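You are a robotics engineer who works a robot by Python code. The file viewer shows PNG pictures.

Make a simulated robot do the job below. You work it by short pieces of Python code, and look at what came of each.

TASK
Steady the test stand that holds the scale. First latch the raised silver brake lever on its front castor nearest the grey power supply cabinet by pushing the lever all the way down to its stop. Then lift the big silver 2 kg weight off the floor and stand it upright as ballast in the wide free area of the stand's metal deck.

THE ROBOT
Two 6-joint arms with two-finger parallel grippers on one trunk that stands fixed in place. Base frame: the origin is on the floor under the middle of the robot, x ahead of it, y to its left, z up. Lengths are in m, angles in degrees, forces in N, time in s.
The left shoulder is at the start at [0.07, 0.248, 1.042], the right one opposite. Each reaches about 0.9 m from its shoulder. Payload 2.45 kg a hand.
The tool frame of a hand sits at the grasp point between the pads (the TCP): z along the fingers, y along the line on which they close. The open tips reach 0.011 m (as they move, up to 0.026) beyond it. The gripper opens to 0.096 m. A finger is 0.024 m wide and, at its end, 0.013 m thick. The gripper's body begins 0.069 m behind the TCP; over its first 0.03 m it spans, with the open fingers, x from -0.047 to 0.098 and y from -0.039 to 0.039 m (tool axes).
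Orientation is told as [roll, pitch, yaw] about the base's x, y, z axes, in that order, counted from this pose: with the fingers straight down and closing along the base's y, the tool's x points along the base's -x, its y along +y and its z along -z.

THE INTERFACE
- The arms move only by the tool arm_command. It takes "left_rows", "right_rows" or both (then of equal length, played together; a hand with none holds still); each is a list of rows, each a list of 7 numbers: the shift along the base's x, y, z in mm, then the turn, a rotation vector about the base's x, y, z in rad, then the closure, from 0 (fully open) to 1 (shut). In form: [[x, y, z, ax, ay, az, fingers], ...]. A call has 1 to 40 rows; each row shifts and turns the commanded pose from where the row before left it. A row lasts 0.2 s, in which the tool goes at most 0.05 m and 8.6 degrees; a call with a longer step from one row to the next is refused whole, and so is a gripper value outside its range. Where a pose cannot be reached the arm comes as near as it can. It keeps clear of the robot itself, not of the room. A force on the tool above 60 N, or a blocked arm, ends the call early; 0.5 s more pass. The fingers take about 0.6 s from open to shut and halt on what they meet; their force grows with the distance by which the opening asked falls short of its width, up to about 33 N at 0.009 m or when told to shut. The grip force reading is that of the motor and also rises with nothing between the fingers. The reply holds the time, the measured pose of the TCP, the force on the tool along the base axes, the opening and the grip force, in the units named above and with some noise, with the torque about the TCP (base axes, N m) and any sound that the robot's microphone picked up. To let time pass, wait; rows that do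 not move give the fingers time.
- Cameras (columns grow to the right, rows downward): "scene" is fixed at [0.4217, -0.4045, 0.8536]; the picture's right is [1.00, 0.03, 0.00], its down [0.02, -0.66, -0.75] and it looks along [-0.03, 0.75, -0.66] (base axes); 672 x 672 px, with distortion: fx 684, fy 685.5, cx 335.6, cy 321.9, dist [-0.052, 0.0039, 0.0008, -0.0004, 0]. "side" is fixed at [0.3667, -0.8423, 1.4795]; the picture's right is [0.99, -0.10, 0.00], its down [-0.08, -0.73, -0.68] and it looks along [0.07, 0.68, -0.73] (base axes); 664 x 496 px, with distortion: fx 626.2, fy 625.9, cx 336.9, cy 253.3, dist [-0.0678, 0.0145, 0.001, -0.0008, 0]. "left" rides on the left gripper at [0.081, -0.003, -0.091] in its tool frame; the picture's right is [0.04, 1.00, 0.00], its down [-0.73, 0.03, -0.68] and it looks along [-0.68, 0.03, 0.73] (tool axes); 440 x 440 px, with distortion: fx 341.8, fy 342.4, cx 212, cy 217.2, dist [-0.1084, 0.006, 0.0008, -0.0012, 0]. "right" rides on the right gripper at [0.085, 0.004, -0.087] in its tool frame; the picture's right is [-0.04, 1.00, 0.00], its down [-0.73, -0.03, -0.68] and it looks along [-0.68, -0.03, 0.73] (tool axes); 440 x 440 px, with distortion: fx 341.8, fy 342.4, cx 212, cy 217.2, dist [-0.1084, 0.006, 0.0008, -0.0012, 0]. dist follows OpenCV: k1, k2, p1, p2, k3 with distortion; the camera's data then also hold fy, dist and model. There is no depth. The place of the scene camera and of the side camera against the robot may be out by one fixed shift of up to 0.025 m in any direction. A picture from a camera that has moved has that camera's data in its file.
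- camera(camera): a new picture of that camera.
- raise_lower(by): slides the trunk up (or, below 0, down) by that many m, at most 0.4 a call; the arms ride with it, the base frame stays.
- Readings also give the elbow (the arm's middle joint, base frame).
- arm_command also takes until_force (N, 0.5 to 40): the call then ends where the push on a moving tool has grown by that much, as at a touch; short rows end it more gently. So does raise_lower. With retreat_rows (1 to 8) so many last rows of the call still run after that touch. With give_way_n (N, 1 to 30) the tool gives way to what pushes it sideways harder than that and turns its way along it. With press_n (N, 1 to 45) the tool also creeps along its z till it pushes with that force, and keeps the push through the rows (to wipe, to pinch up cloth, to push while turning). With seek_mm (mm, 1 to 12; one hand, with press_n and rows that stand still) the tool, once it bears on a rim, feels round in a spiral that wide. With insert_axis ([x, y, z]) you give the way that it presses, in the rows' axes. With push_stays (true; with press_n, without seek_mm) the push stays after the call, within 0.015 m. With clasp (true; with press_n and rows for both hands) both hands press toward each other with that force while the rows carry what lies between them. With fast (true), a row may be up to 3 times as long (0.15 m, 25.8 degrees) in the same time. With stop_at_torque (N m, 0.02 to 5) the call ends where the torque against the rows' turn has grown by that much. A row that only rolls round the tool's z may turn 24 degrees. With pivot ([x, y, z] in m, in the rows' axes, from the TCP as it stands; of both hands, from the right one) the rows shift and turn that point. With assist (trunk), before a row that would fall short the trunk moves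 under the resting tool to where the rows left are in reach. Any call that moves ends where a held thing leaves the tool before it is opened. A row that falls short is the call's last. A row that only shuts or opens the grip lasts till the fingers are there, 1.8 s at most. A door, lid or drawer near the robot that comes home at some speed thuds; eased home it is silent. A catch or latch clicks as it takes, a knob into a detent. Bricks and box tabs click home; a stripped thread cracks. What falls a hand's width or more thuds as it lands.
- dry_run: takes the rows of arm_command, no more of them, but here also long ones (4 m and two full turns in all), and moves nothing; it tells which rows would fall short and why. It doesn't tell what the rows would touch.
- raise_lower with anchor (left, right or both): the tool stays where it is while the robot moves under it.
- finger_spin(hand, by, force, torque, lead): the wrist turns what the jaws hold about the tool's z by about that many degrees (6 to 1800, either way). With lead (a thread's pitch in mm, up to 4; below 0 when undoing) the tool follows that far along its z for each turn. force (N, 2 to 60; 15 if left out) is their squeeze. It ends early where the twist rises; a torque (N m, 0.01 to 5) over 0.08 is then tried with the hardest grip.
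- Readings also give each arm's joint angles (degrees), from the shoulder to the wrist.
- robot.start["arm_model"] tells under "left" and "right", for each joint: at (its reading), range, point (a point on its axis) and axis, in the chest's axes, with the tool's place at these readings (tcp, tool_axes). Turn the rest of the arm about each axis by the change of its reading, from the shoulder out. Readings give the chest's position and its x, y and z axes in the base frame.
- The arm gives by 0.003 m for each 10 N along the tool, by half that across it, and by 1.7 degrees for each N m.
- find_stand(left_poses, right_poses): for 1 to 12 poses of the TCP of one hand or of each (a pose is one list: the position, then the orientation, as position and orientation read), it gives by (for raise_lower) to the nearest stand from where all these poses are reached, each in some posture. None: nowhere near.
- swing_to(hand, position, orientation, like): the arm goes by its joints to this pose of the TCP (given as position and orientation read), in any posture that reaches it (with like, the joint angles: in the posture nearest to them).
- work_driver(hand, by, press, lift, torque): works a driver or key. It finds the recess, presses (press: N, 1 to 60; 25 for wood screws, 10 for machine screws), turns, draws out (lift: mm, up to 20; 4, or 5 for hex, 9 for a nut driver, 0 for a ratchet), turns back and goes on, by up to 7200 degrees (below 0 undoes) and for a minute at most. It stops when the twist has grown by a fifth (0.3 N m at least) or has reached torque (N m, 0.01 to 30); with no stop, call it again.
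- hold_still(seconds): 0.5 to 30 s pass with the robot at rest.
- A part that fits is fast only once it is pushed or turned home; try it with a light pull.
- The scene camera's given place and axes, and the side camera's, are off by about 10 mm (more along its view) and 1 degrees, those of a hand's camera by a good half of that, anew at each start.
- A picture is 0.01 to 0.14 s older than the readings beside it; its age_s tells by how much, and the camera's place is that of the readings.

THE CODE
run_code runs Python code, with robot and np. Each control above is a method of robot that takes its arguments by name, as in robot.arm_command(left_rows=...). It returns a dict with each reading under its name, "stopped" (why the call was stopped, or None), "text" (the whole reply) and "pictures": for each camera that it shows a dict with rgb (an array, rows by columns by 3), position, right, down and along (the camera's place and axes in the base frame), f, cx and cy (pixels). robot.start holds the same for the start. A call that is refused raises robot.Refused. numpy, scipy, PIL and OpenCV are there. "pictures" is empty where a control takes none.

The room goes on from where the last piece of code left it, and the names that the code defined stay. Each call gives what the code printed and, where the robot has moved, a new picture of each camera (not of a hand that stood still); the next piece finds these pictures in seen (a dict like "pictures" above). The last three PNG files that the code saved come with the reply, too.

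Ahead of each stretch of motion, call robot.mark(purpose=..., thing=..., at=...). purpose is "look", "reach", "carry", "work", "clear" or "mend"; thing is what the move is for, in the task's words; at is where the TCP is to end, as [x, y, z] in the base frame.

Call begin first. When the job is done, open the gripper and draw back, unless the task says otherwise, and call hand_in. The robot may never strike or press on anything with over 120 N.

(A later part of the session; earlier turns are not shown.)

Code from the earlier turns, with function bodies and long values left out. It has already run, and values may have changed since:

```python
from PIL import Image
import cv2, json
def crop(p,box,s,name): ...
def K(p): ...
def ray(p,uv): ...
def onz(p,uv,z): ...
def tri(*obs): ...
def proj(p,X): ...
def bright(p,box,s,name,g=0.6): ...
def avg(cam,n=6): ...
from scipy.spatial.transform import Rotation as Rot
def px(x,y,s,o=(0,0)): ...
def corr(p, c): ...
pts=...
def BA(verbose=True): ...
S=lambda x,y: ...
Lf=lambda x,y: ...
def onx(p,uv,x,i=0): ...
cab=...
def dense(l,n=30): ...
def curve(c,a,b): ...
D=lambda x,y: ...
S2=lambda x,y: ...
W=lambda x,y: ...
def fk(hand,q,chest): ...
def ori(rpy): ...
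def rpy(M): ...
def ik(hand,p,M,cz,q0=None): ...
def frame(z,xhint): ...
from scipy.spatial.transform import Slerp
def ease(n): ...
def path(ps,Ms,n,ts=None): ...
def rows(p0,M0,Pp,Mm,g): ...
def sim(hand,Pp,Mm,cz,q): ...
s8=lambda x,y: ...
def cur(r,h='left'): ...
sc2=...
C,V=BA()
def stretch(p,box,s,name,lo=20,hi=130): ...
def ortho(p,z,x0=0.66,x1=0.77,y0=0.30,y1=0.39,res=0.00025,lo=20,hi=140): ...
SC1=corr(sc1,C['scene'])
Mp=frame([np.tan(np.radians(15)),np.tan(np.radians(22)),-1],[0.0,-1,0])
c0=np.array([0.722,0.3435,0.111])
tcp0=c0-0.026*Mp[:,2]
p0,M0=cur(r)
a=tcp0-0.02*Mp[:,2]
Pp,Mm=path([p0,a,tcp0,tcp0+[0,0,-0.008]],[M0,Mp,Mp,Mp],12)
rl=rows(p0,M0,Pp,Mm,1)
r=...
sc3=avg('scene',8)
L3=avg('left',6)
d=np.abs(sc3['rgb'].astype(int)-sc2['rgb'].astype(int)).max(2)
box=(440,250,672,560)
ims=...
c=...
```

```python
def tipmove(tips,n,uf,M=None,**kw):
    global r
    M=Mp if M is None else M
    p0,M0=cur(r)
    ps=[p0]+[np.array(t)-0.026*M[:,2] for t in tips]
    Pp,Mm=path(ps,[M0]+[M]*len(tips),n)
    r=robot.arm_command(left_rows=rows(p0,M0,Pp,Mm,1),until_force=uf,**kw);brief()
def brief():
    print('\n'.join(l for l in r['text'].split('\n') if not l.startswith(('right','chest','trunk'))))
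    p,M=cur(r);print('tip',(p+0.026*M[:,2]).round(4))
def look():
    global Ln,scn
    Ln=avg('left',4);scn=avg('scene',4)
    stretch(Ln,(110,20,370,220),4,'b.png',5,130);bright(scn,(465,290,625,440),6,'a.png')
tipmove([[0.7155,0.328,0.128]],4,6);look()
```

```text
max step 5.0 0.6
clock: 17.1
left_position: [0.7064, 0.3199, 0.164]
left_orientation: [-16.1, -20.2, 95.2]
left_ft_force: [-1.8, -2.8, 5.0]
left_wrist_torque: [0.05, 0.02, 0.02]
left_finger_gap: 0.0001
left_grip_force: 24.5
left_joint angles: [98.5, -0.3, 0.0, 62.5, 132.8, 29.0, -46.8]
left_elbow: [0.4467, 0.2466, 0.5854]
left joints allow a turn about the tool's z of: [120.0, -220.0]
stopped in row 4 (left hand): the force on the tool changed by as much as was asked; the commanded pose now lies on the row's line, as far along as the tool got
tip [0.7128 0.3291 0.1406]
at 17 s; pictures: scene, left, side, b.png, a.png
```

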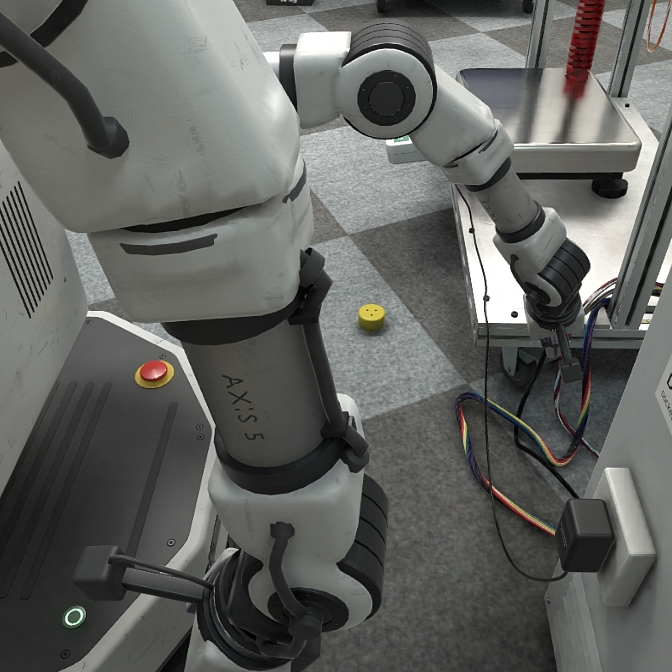

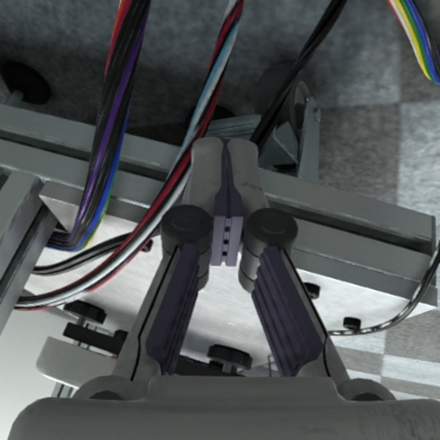

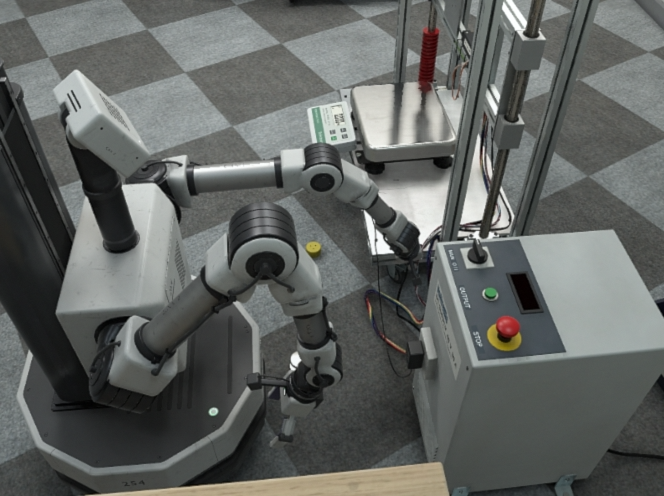

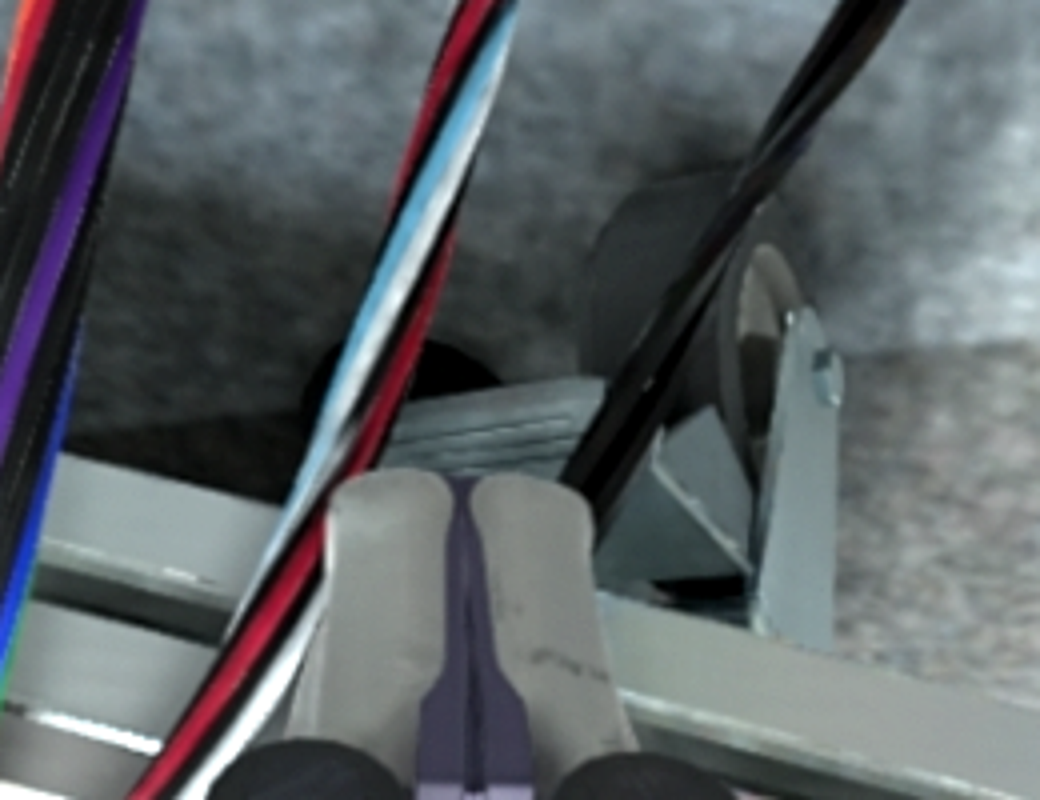

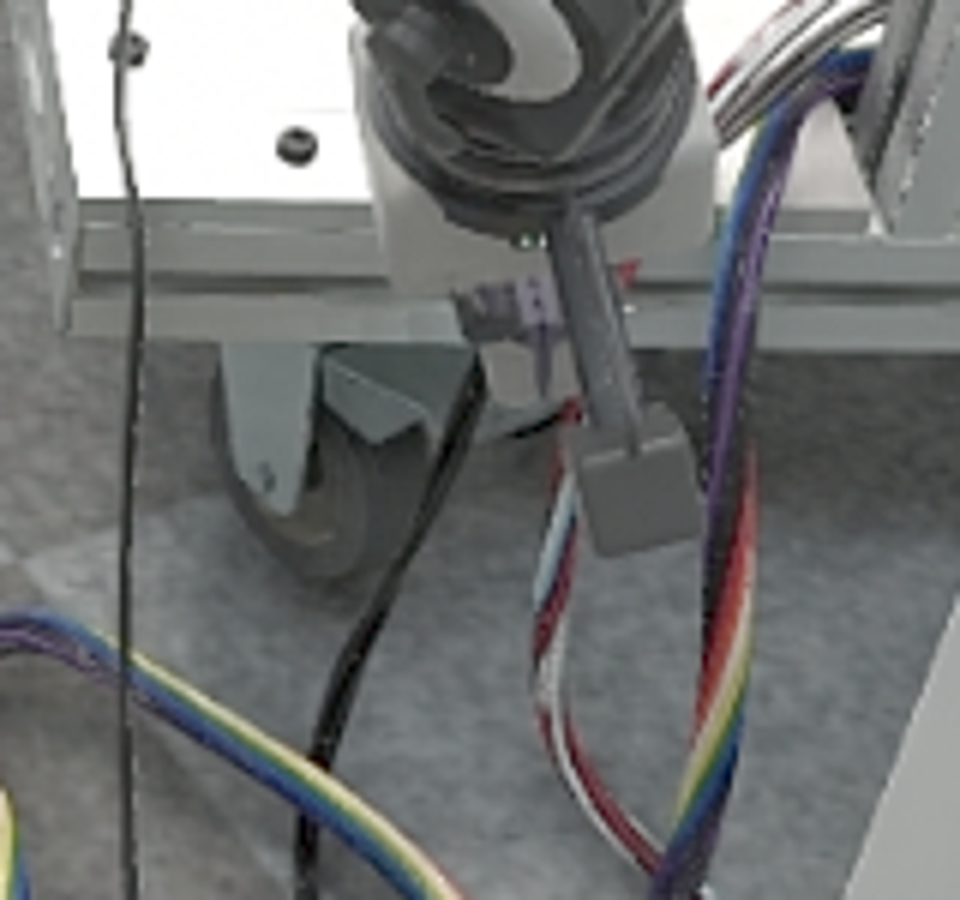

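```python
Mp=frame([np.tan(np.radians(10)),np.tan(np.radians(23)),-1],[0.25,-1,0]);print(Mp.round(2),rpy(Mp))
print(ik('left',np.array([0.726,0.343,0.065])-0.026*Mp[:,2],Mp,0.5617,r['left_joint angles']))
robot.mark(purpose='reach',thing='silver brake lever on the front castor',at=(np.array([0.728,0.339,0.111])-0.026*Mp[:,2]).round(3).tolist())
tipmove([[0.7150,0.3262,0.1400],[0.7245,0.3275,0.1355],[0.726,0.332,0.125]],7,9);look()
```

```text
[[ 0.31 -0.94  0.16]
 [-0.89 -0.23  0.39]
 [-0.32 -0.26 -0.91]] [-16.21710492 -18.86806547 109.40957261]
(array([ 77.9,   0.2,   0. ,  28.6, 146.9,  44.4, -50.6]), 0.0, array([0.432, 0.252, 0.455]), array([0.689, 0.253, 0.276]))
max step 5.5 8.3
clock: 18.9
left_position: [0.7207, 0.3157, 0.1606]
left_orientation: [-16.1, -19.6, 110.1]
left_ft_force: [-4.0, -2.7, 6.2]
left_wrist_torque: [0.07, 0.11, 0.09]
left_finger_gap: 0.0001
left_grip_force: 23.7
left_joint angles: [92.8, -1.4, 0.0, 48.0, 143.2, 42.0, -44.1]
left_elbow: [0.4462, 0.2408, 0.5493]
left joints allow a turn about the tool's z of: [120.0, -210.0]
stopped in row 7 (left hand): the force on the tool changed by as much as was asked; the commanded pose now lies on the row's line, as far along as the tool got
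tip [0.7246 0.326  0.1371]
at 19 s; pictures: scene, left, side, b.png, a.png
```

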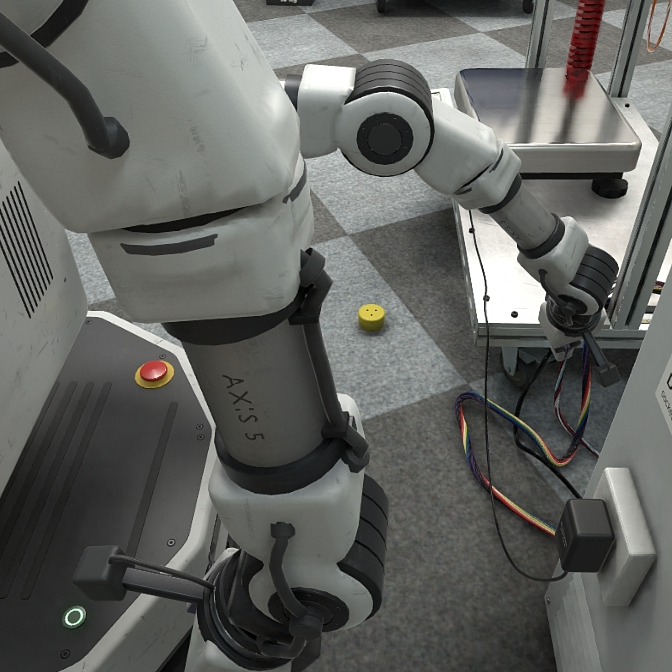

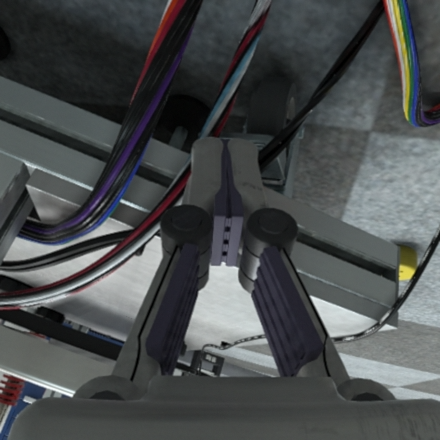

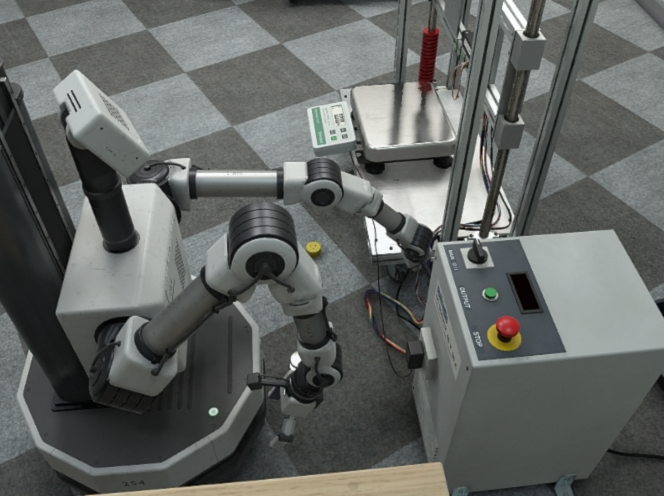

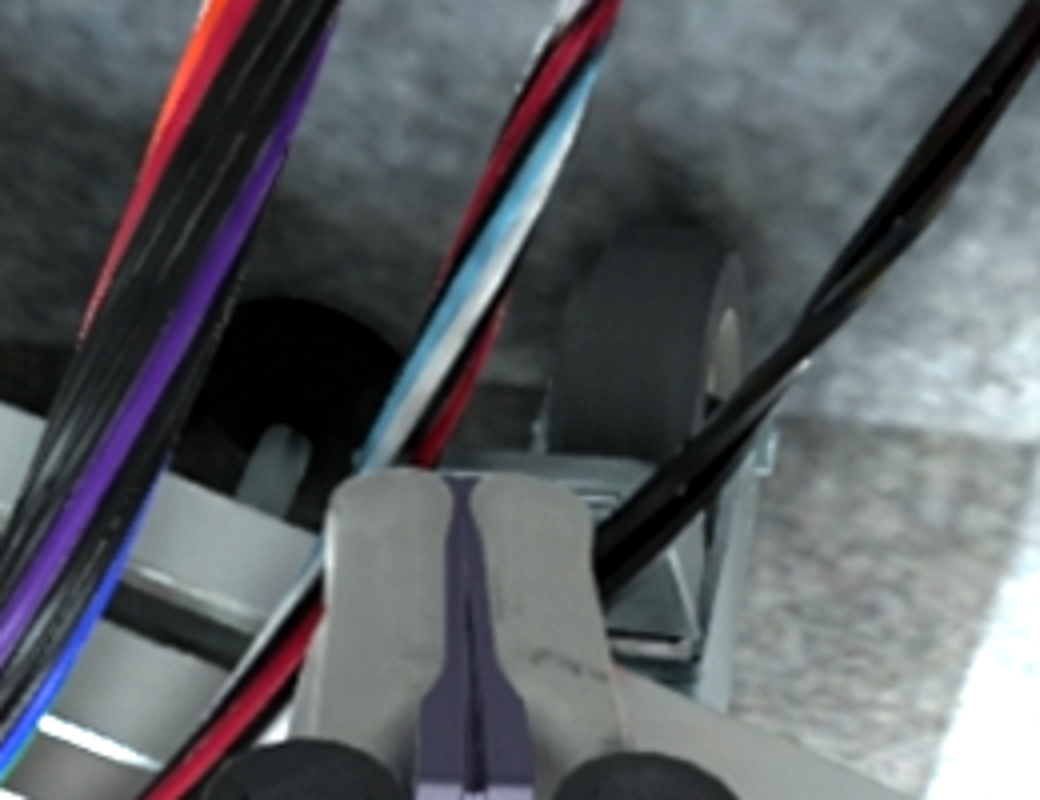

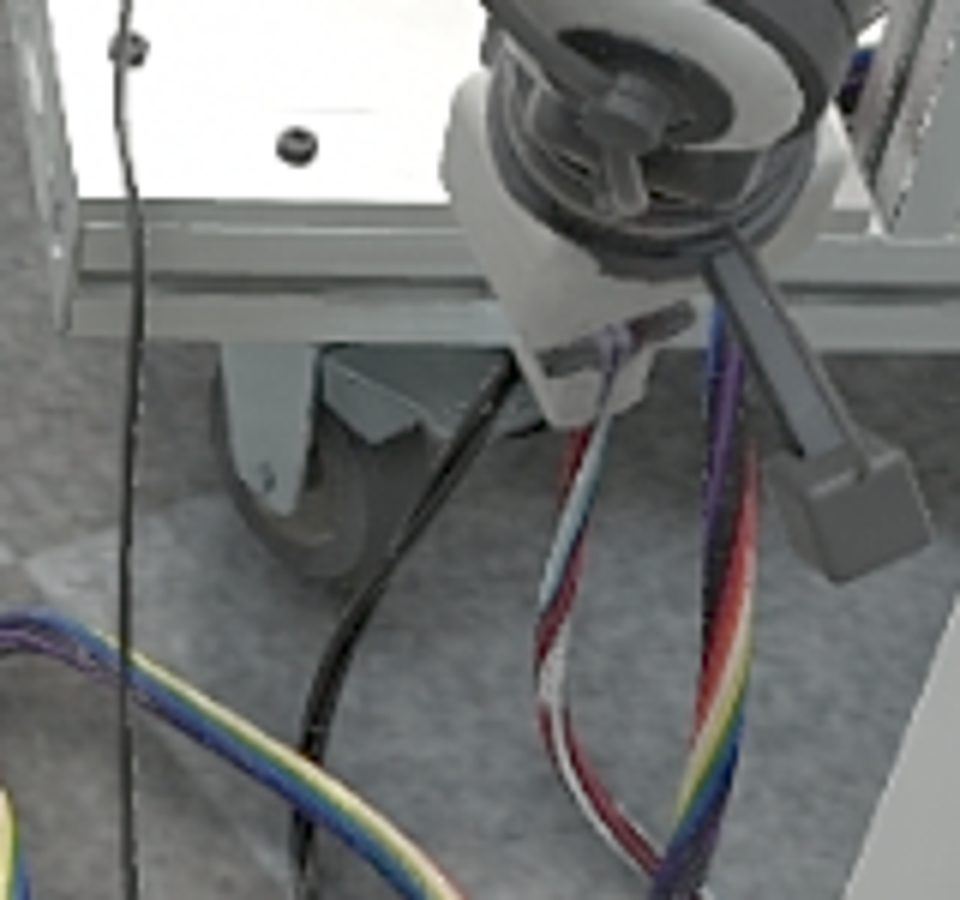

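```python
BK=np.array([[0.685,0.311,0.041],[0.691,0.317,0.064],[0.697,0.323,0.087],[0.7,0.328,0.11],[0.703,0.332,0.123],[0.705,0.336,0.136],[0.709,0.342,0.15],[0.718,0.35,0.163],[0.74,0.361,0.173]])
RW=np.array([[0.731,0.311,0.052],[0.729,0.318,0.078],[0.728,0.326,0.108],[0.7275,0.332,0.132],[0.73,0.338,0.149],[0.735,0.347,0.167],[0.743,0.355,0.18],[0.76,0.371,0.194],[0.781,0.388,0.205]])
rb={'L2':[px(*q,3) for q in [(375,5),(355,120),(335,250),(310,400),(290,520),(275,610)]],'L':[px(*q,3) for q in [(395,745),(425,780),(455,820),(462,860),(475,905),(510,950),(560,995),(620,1020)]]}
RB=curve(rb,'L2','L')
def overlay(p,box,s,name,extra=[]):
    a=(255*(p['rgb']/255.)**0.55).astype(np.uint8)
    a=np.array(Image.fromarray(a).crop(box).resize(((box[2]-box[0])*s,(box[3]-box[1])*s),Image.BICUBIC))
    for X,col in [(BK,(255,255,0)),(RW,(0,255,0))]+extra:
        uv=((proj(p,X)+.5-box[:2])*s).astype(np.int32);cv2.polylines(a,[uv],False,col,1)
        for q in uv: cv2.circle(a,tuple(int(v) for v in q),3,col,-1)
    Image.fromarray(a).save(name)
p,M=cur(r)
F=np.array([p+M@[sx*0.012,sy*0.0126,0.027] for sx,sy in [(1,1),(1,-1),(-1,-1),(-1,1),(1,1)]]);print(F.round(4))
LV=np.array([[0.6976,0.3536,0.0922],[0.702,0.327,0.106],[0.743,0.347,0.106]])
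overlay(corr(Ln,C['left']),(60,0,400,300),4,'a.png',[(F,(255,0,255)),(LV,(0,255,255))])
overlay(corr(scn,C['scene']),(490,300,620,440),8,'b.png',[(F,(255,0,255)),(LV,(0,255,255))])
print(robot.camera(camera='left').keys())
```

```text
[0.758 0.285 0.109] 0.0
    [0.757 0.296 0.124] 0.0003
    [0.756 0.309 0.14 ] 0.0
    [0.76  0.328 0.156] 0.0001
    [0.764 0.347 0.168] 0.0
    [0.775 0.373 0.173] 0.0001
[[0.7169 0.3128 0.1288]
 [0.7404 0.3189 0.1354]
 [0.7326 0.3401 0.1435]
 [0.7091 0.334  0.1369]
 [0.7169 0.3128 0.1288]]
dict_keys(['stopped', 'text', 'taken', 'pictures'])
at 19 s; pictures: a.png, b.png
```

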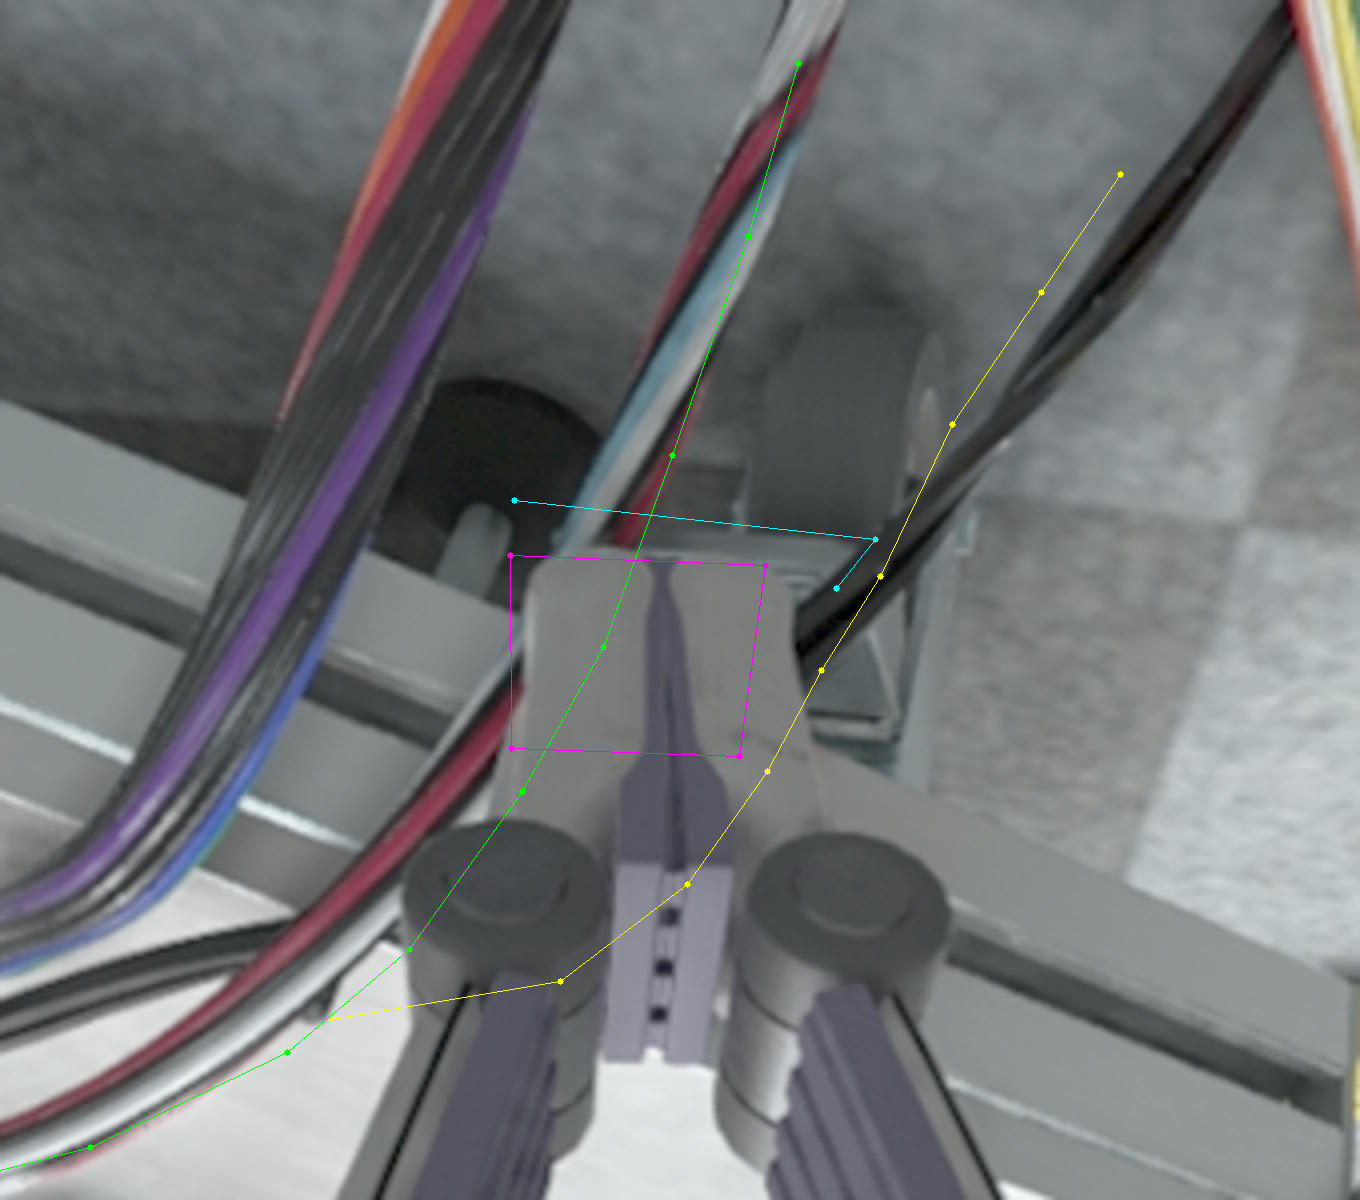

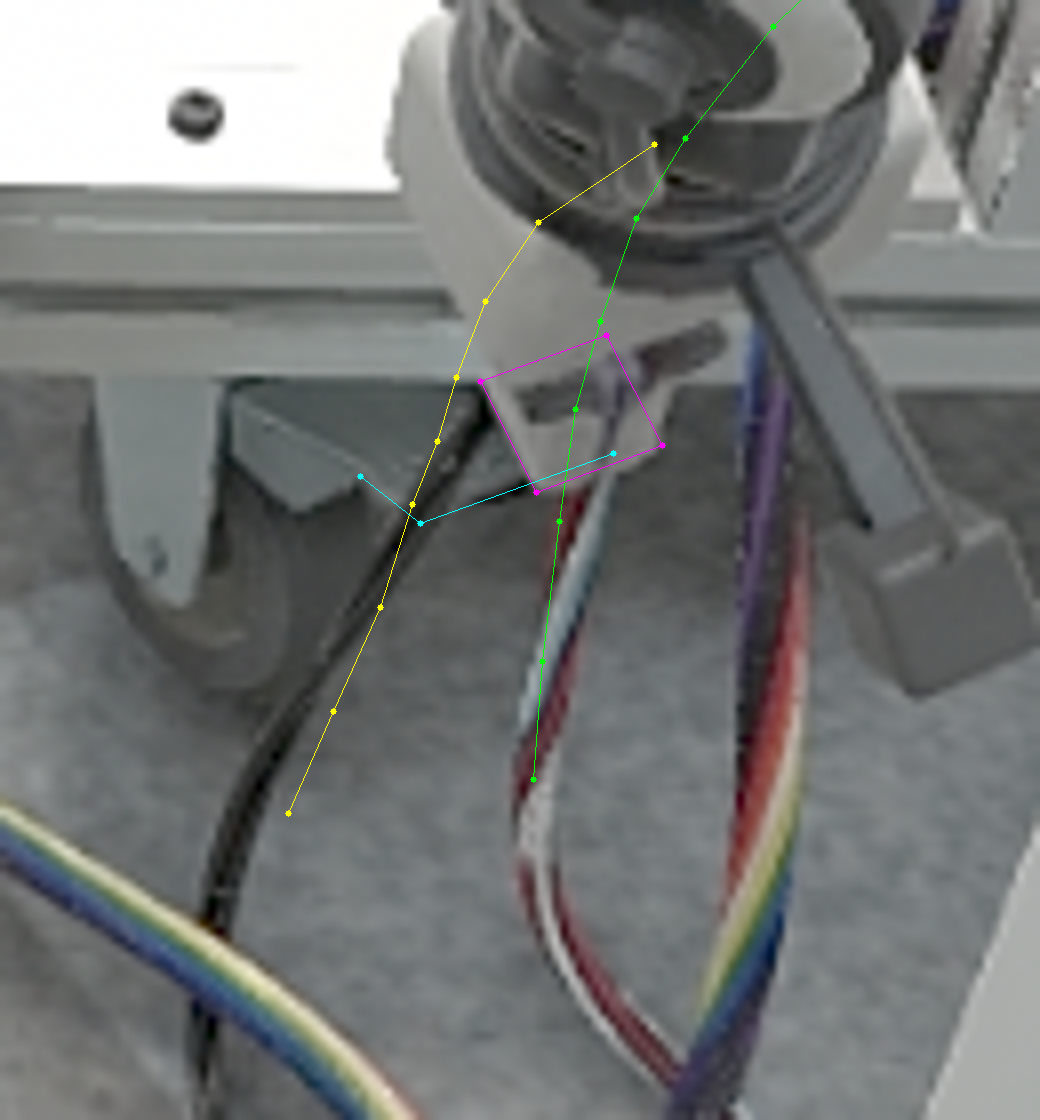

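```python
def dn(a,n=12): return np.concatenate([np.linspace(p,q,n) for p,q in zip(a[:-1],a[1:])])
BKd,RWd,RBd=dn(BK),dn(RW),dn(RB)
FR=np.concatenate([np.linspace([0.6,0.358,z],[0.8,0.358,z],100) for z in (0.114,0.164)])
def clear(t,M,g):
    p=t-0.026*M[:,2];out=[]
    boxes=[]
    for s in (-1,1):
        boxes+=[([0,s*(g/2+0.0063),0.004],[0.012,0.0063,0.023]),([0,s*(g/2+0.014),-0.015],[0.015,0.009,0.009]),([0,s*(g/4+0.018),-0.045],[0.013,0.01,0.025])]
    boxes+=[([0,0,-0.1],[0.047,0.039,0.031])]
    for X,rad in ((BKd,0.003),(RWd,0.004),(RBd,0.008),(FR,0)):
        Y=(X-p)@M;b=1
        for c,h in boxes:
            q=np.abs(Y-c)-h;b=min(b,(np.linalg.norm(np.maximum(q,0),axis=1)+np.minimum(q.max(1),0)).min())
        out.append(b-rad)
    return np.array(out)*1000
g=0.02;res=[]
for lx in (8,10,13):
  for ly in (23,28,33):
    for yw in (-0.3,-0.15,0,0.15):
      M=frame([np.tan(np.radians(lx)),np.tan(np.radians(ly)),-1],[yw,-1,0])
      for fx in np.arange(0.713,0.7205,0.001):
        for fy in (0.338,):
          t=np.array([fx,fy,0.109])+M[:,1]*(g/2+0.0063)
          c=np.min([clear(t+d,M,g) for d in ([0,0,0],[0,0,-0.012],[-0.001,0.002,-0.025],[-0.002,0.004,-0.036])],0)
          res.append((c.min().round(1),lx,ly,yw,round(fx,3),fy,c.round(1).tolist()))
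res.sort(reverse=True)
for ly in (23,28,33):
    for x in [x for x in res if x[2]==ly][:6]: print(x)
```

```text
(np.float64(-4.3), 13, 23, 0, np.float64(0.719), 0.338, [-4.3, -4.0, 18.9, 8.5])
(np.float64(-4.3), 10, 23, -0.15, np.float64(0.716), 0.338, [-3.9, -4.3, 22.7, 4.8])
(np.float64(-4.3), 10, 23, -0.3, np.float64(0.714), 0.338, [-4.3, -4.3, 24.3, -0.4])
(np.float64(-4.4), 13, 23, -0.15, np.float64(0.718), 0.338, [-4.1, -4.4, 22.0, 4.7])
(np.float64(-4.4), 10, 23, 0.15, np.float64(0.718), 0.338, [-4.2, -4.4, 16.9, 7.8])
(np.float64(-4.4), 10, 23, 0, np.float64(0.717), 0.338, [-4.4, -4.3, 19.6, 8.6])
(np.float64(-3.3), 10, 28, -0.3, np.float64(0.714), 0.338, [-3.3, -3.2, 23.4, -0.9])
(np.float64(-3.4), 13, 28, -0.3, np.float64(0.716), 0.338, [-3.4, -3.0, 23.4, 0.1])
(np.float64(-3.4), 8, 28, 0, np.float64(0.715), 0.338, [-3.4, -3.4, 20.4, 8.9])
(np.float64(-3.5), 8, 28, -0.3, np.float64(0.713), 0.338, [-2.8, -3.5, 23.0, -0.3])
(np.float64(-3.8), 13, 28, 0.15, np.float64(0.719), 0.338, [-3.8, -3.4, 16.8, 8.2])
(np.float64(-3.8), 10, 28, 0, np.float64(0.717), 0.338, [-3.2, -3.8, 19.2, 8.9])
(np.float64(-2.7), 10, 33, -0.15, np.float64(0.715), 0.338, [-2.7, -2.7, 22.8, 4.4])
(np.float64(-2.9), 8, 33, 0.15, np.float64(0.716), 0.338, [-2.9, -2.8, 17.1, 8.8])
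(np.float64(-3.0), 13, 33, -0.15, np.float64(0.717), 0.338, [-3.0, -2.9, 22.2, 5.5])
(np.float64(-3.0), 10, 33, -0.3, np.float64(0.713), 0.338, [-2.8, -3.0, 23.3, 0.6])
(np.float64(-3.0), 8, 33, 0, np.float64(0.715), 0.338, [-2.9, -3.0, 20.1, 9.4])
(np.float64(-3.0), 8, 33, -0.15, np.float64(0.714), 0.338, [-2.2, -3.0, 22.8, 3.9])
at 19 s; pictures: none, as the robot has not moved
```

```python
steps=([0,0,0],[0,0,-0.012],[-0.001,0.002,-0.025],[-0.002,0.004,-0.036])
for lx,ly,yw,fx,fy in [(10,33,0,0.716,0.338),(10,38,0,0.715,0.338),(10,38,-0.1,0.715,0.339),(14,38,0,0.716,0.339),(10,42,0,0.715,0.341),(14,42,0,0.716,0.341)]:
    M=frame([np.tan(np.radians(lx)),np.tan(np.radians(ly)),-1],[yw,-1,0])
    t=np.array([fx,fy,0.109])+M[:,1]*(g/2+0.0063)
    print((lx,ly,yw,fx,fy),M.round(2).T.tolist())
    for d in [-0.03*M[:,2],-0.02*M[:,2],-0.01*M[:,2],*steps]: print('   ',clear(t+d,M,g).round(1))
    print(ik('left',t+[0,0.004,-0.045]-0.026*M[:,2],M,0.5617,r['left_joint angles']))
```

```text
(10, 33, 0, 0.716, 0.338) [[0.09, -0.84, -0.53], [-0.98, 0.0, -0.17], [0.15, 0.54, -0.83]]
    [ 1.2  7.9 30.5 31.6]
    [-2.4  4.5 25.  22.7]
    [-2.4  2.4 21.1 14.9]
    [-2.4  0.7 19.8  9.4]
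    [-1.9 -2.7 21.2 13.5]
    [-2.6 -2.4 23.8 18.9]
    [-3.1 -1.6 26.4 20.9]
(array([ 79.2,  -3. ,   0. ,  37.1, 130.3,  46.4, -47.5]), 0.0, array([0.434, 0.23 , 0.463]), array([0.666, 0.217, 0.254]))
(10, 38, 0, 0.715, 0.338) [[0.11, -0.79, -0.6], [-0.98, 0.0, -0.17], [0.14, 0.61, -0.78]]
    [ 3.5  9.2 31.2 33.5]
    [-2.6  5.5 25.5 24.4]
    [-2.6  3.2 21.7 16.2]
    [-2.6  2.2 20.5  9.9]
    [-2.  -0.8 21.7 13.6]
    [-2.3 -1.2 24.3 20. ]
    [-2.5 -0.6 26.8 24. ]
(array([ 75.8,  -4.4,   0. ,  31.3, 127. ,  52.3, -45.8]), 0.0, array([0.427, 0.221, 0.442]), array([0.667, 0.2  , 0.243]))
(10, 38, -0.1, 0.715, 0.339) [[-0.02, -0.79, -0.62], [-0.99, 0.1, -0.1], [0.14, 0.61, -0.78]]
    [ 2.2  7.7 31.5 31.6]
    [-1.8  4.9 25.9 21.9]
    [-1.8  4.  22.7 12.6]
    [-1.8  2.7 22.3  5.5]
    [-1.1 -1.5 23.4 12.8]
    [-1.5 -2.5 25.9 19.2]
    [-1.9 -1.  28.2 21.3]
(array([ 76.2,  -4.2,   0. ,  32. , 126.8,  51.9, -52.8]), 0.0, array([0.428, 0.223, 0.445]), array([0.667, 0.203, 0.244]))
(14, 38, 0, 0.716, 0.339) [[0.15, -0.8, -0.59], [-0.97, 0.0, -0.24], [0.19, 0.6, -0.77]]
    [ 2.2  9.8 31.7 30.9]
    [-3.3  5.6 26.9 22.2]
    [-3.3  2.3 22.5 14.9]
    [-3.3  1.1 20.9  8.8]
    [-3.   0.1 22.6 12.7]
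    [-3.2 -0.1 25.6 19.1]
    [-3.9  0.3 28.8 22.6]
(array([ 78.3,  -4.3,   0. ,  38.4, 121.2,  47.2, -36.7]), 0.0, array([0.432, 0.222, 0.458]), array([0.655, 0.203, 0.24 ]))
(10, 42, 0, 0.715, 0.341) [[0.12, -0.75, -0.65], [-0.98, 0.0, -0.17], [0.13, 0.66, -0.74]]
    [ 2.4  8.6 29.7 32.4]
    [-3.   5.1 24.2 23. ]
    [-3.   2.6 21.  14.3]
    [-3.   2.5 20.5  7.4]
    [-2.1 -1.5 21.7 11.4]
    [-2.3 -1.5 24.3 18.6]
    [-2.3 -1.  26.6 23.5]
(array([ 71.4,  -5.1,   0. ,  23. , 125.4,  58. , -47. ]), 0.0, array([0.416, 0.217, 0.415]), array([0.669, 0.191, 0.233]))
(14, 42, 0, 0.716, 0.341) [[0.16, -0.75, -0.64], [-0.97, 0.0, -0.24], [0.18, 0.66, -0.73]]
    [ 2.1  9.4 31.6 30.7]
    [-3.3  5.1 25.6 21.7]
    [-3.3  1.6 21.8 13.9]
    [-3.3  1.4 20.8  7.3]
    [-3.  -0.1 22.4 11.2]
    [-3.2 -0.3 25.4 18.4]
    [-3.6 -0.2 28.4 23.1]
(array([ 75. ,  -5.1,   0. ,  32.4, 120. ,  52.4, -37.2]), 0.0, array([0.425, 0.217, 0.437]), array([0.658, 0.192, 0.23 ]))
at 19 s; pictures: none, as the robot has not moved
```

```python
Vn=corr(Ln,C['left'])
print('B',tri((Vn,px(557,535,4,(60,0))),Lf(275,690)))
print('A',tri((V['L3'],px(655,286,6,(150,60))),(V['L1'],px(290,160,10,(20,0)))),onz(V['L3'],px(655,286,6,(150,60)),0.108))
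Mp=frame([np.tan(np.radians(11)),np.tan(np.radians(35)),-1],[0,-1,0]);g=0.02
t0=np.array([0.717,0.340,0.109])+Mp[:,1]*(g/2+0.0063)
stage=t0-0.034*Mp[:,2];print(stage,clear(stage,Mp,g))
robot.mark(purpose='mend',thing='silver brake lever on the front castor',at=(stage-0.026*Mp[:,2]).round(3).tolist())
p0,M0=cur(r)
Pp,Mm=path([p0,p0+[-0.006,-0.011,0.005],stage-0.026*Mp[:,2]],[M0,Slerp([0,1],Rot.from_matrix([M0,Mp]))(0.3).as_matrix(),Mp],7)
for p,M in zip(Pp,Mm): print((p+0.026*M[:,2]).round(3))
GC=1-g/0.096
r=robot.arm_command(left_rows=rows(p0,M0,Pp,Mm,[1,1,1,GC,GC,GC,GC]));brief();look()
p,M=cur(r);gg=r['left_finger_gap']
F=np.array([p+M@[sx*0.012,-gg/2-sy*0.0126,0.027] for sx,sy in [(1,1),(1,0),(-1,0),(-1,1),(1,1)]])
overlay(corr(Ln,C['left']),(60,0,400,300),4,'b.png',[(F,(255,0,255)),(F+0.034*M[:,2],(255,128,0)),(LV,(0,255,255))])
overlay(corr(scn,C['scene']),(490,300,620,440),8,'a.png',[(F,(255,0,255)),(LV,(0,255,255))])
```

```text
B (array([0.7366, 0.346 , 0.1094]), [0.0002, 0.0002])
A (array([0.7025, 0.3277, 0.1073]), [0.0001, 0.0001]) [0.70245653 0.32691196 0.108     ]
[0.69565311 0.32074101 0.1333945 ] [ 3.54235921  9.01870133 30.00203425 33.68093075]
[0.723 0.323 0.139]
[0.721 0.318 0.142]
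[0.717 0.317 0.143]
[0.712 0.318 0.142]
[0.705 0.319 0.139]
[0.7   0.32  0.136]
[0.696 0.321 0.133]
max step 7.1 3.7
clock: 21.1
left_position: [0.6907, 0.3078, 0.1518]
left_orientation: [-13.4, -33.2, 97.1]
left_ft_force: [-0.5, -0.1, 0.2]
left_wrist_torque: [-0.02, -0.02, 0.02]
left_finger_gap: 0.0201
left_grip_force: 0.0
left_joint angles: [93.3, -5.6, 0.0, 56.3, 125.3, 44.0, -38.3]
left_elbow: [0.4429, 0.2122, 0.5507]
left joints allow a turn about the tool's z of: [130.0, -210.0]
tip [0.695  0.3223 0.1306]
at 21 s; pictures: scene, left, side, b.png, a.png
```

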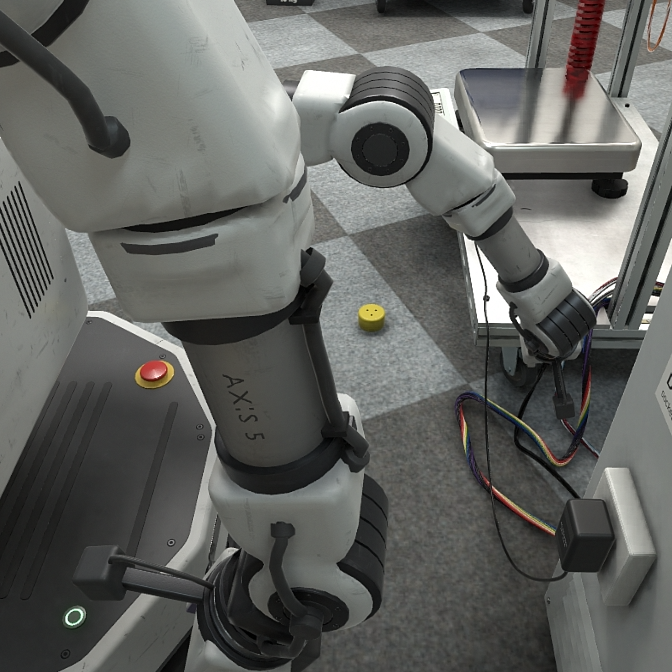

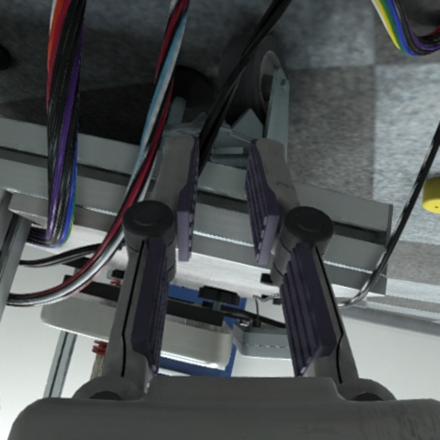

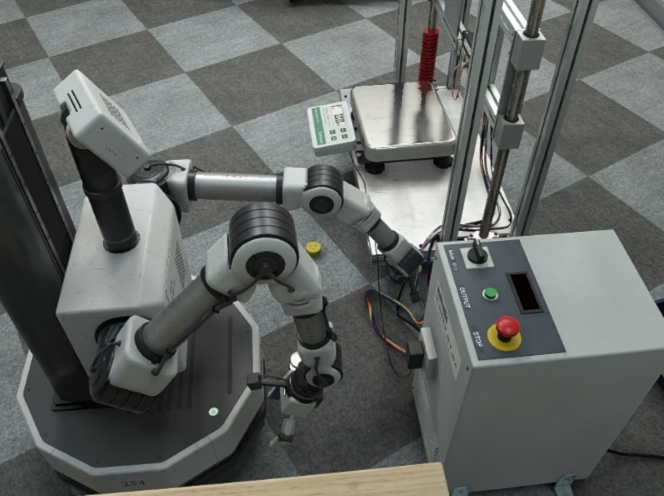

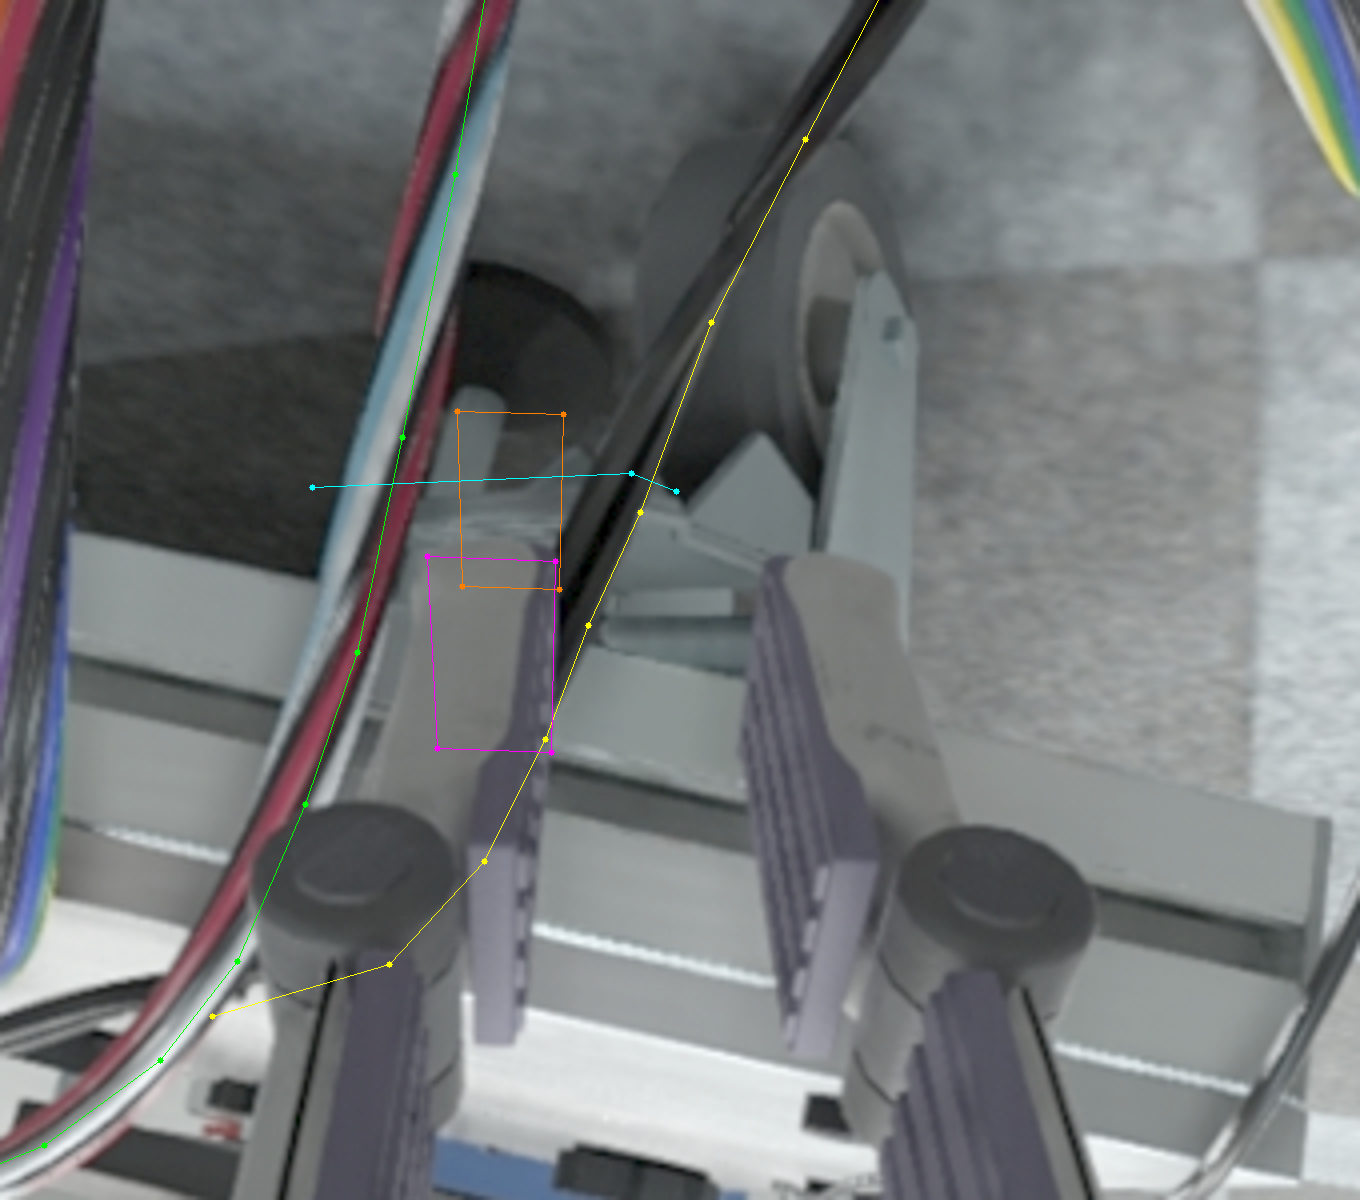

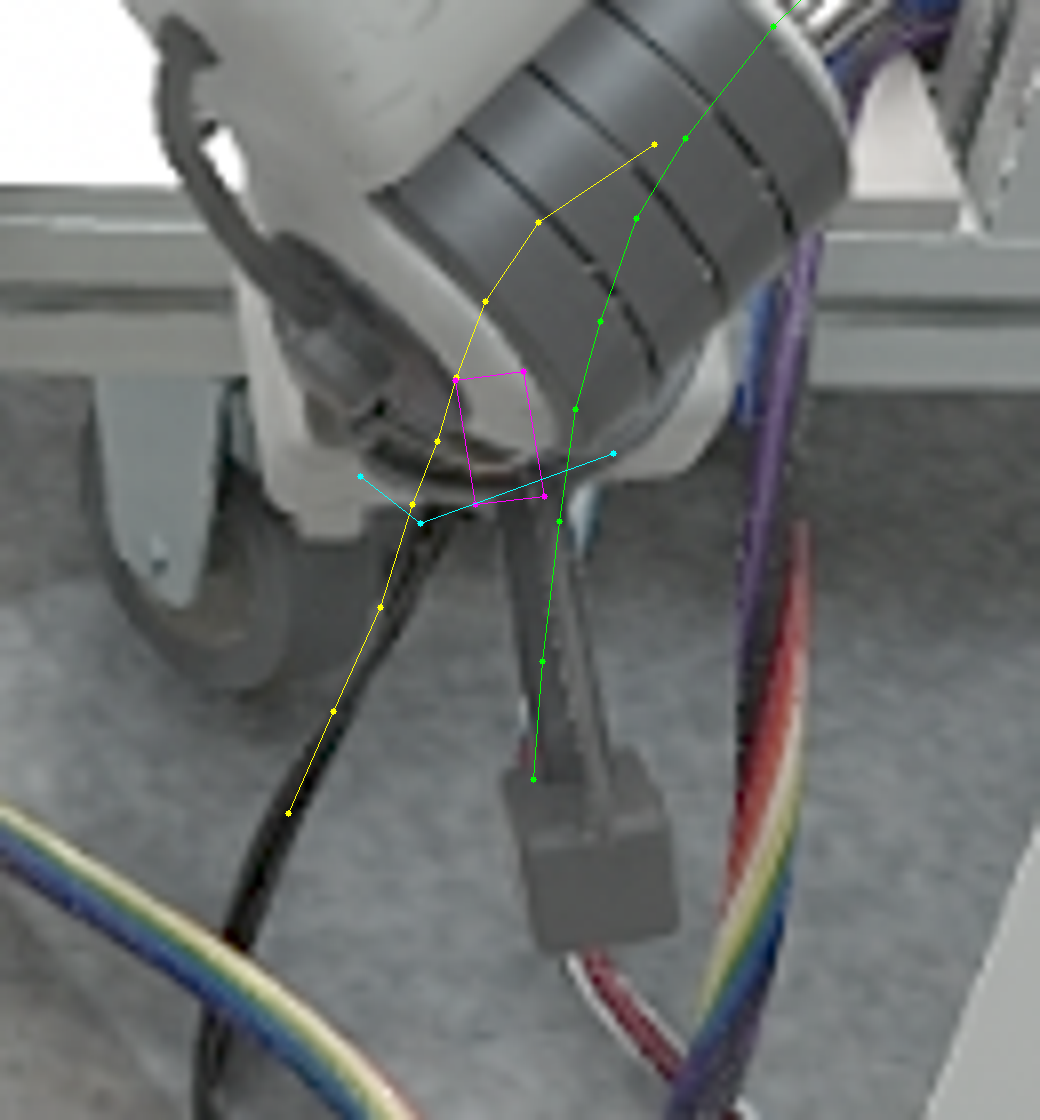

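```python
off=Mp[:,1]*(g/2+0.0063)-0.026*Mp[:,2]
def fmove(fs,n,uf,**kw):
    global r
    p0,M0=cur(r)
    Pp,Mm=path([p0]+[np.array(t)+off for t in fs],[M0]*(len(fs)+1),n)
    r=robot.arm_command(left_rows=rows(p0,M0,Pp,Mm,GC),until_force=uf,**kw);brief();print('finger',(cur(r)[0]-off).round(4))
robot.mark(purpose='reach',thing='silver brake lever on the front castor',at=(np.array([0.718,0.342,0.114])+off).round(3).tolist())
fmove([[0.7185,0.320,0.126],[0.7195,0.331,0.122],[0.718,0.3415,0.1195],[0.718,0.342,0.114]],9,6);look()
```

```text
max step 7.1 0.0
clock: 23.2
left_position: [0.7003, 0.317, 0.1411]
left_orientation: [-13.5, -33.2, 97.1]
left_ft_force: [0.4, -2.7, 1.2]
left_wrist_torque: [0.03, -0.02, -0.04]
left_finger_gap: 0.0201
left_grip_force: 0.9
left_joint angles: [90.3, -4.5, 0.0, 51.0, 126.5, 45.0, -41.4]
left_elbow: [0.4425, 0.2204, 0.5308]
left joints allow a turn about the tool's z of: [130.0, -210.0]
stopped in row 7 (left hand): the force on the tool changed by as much as was asked; the commanded pose now lies on the row's line, as far along as the tool got
tip [0.7046 0.3315 0.1199]
finger [0.7204 0.3317 0.1232]
at 23 s; pictures: scene, left, side, b.png, a.png
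```

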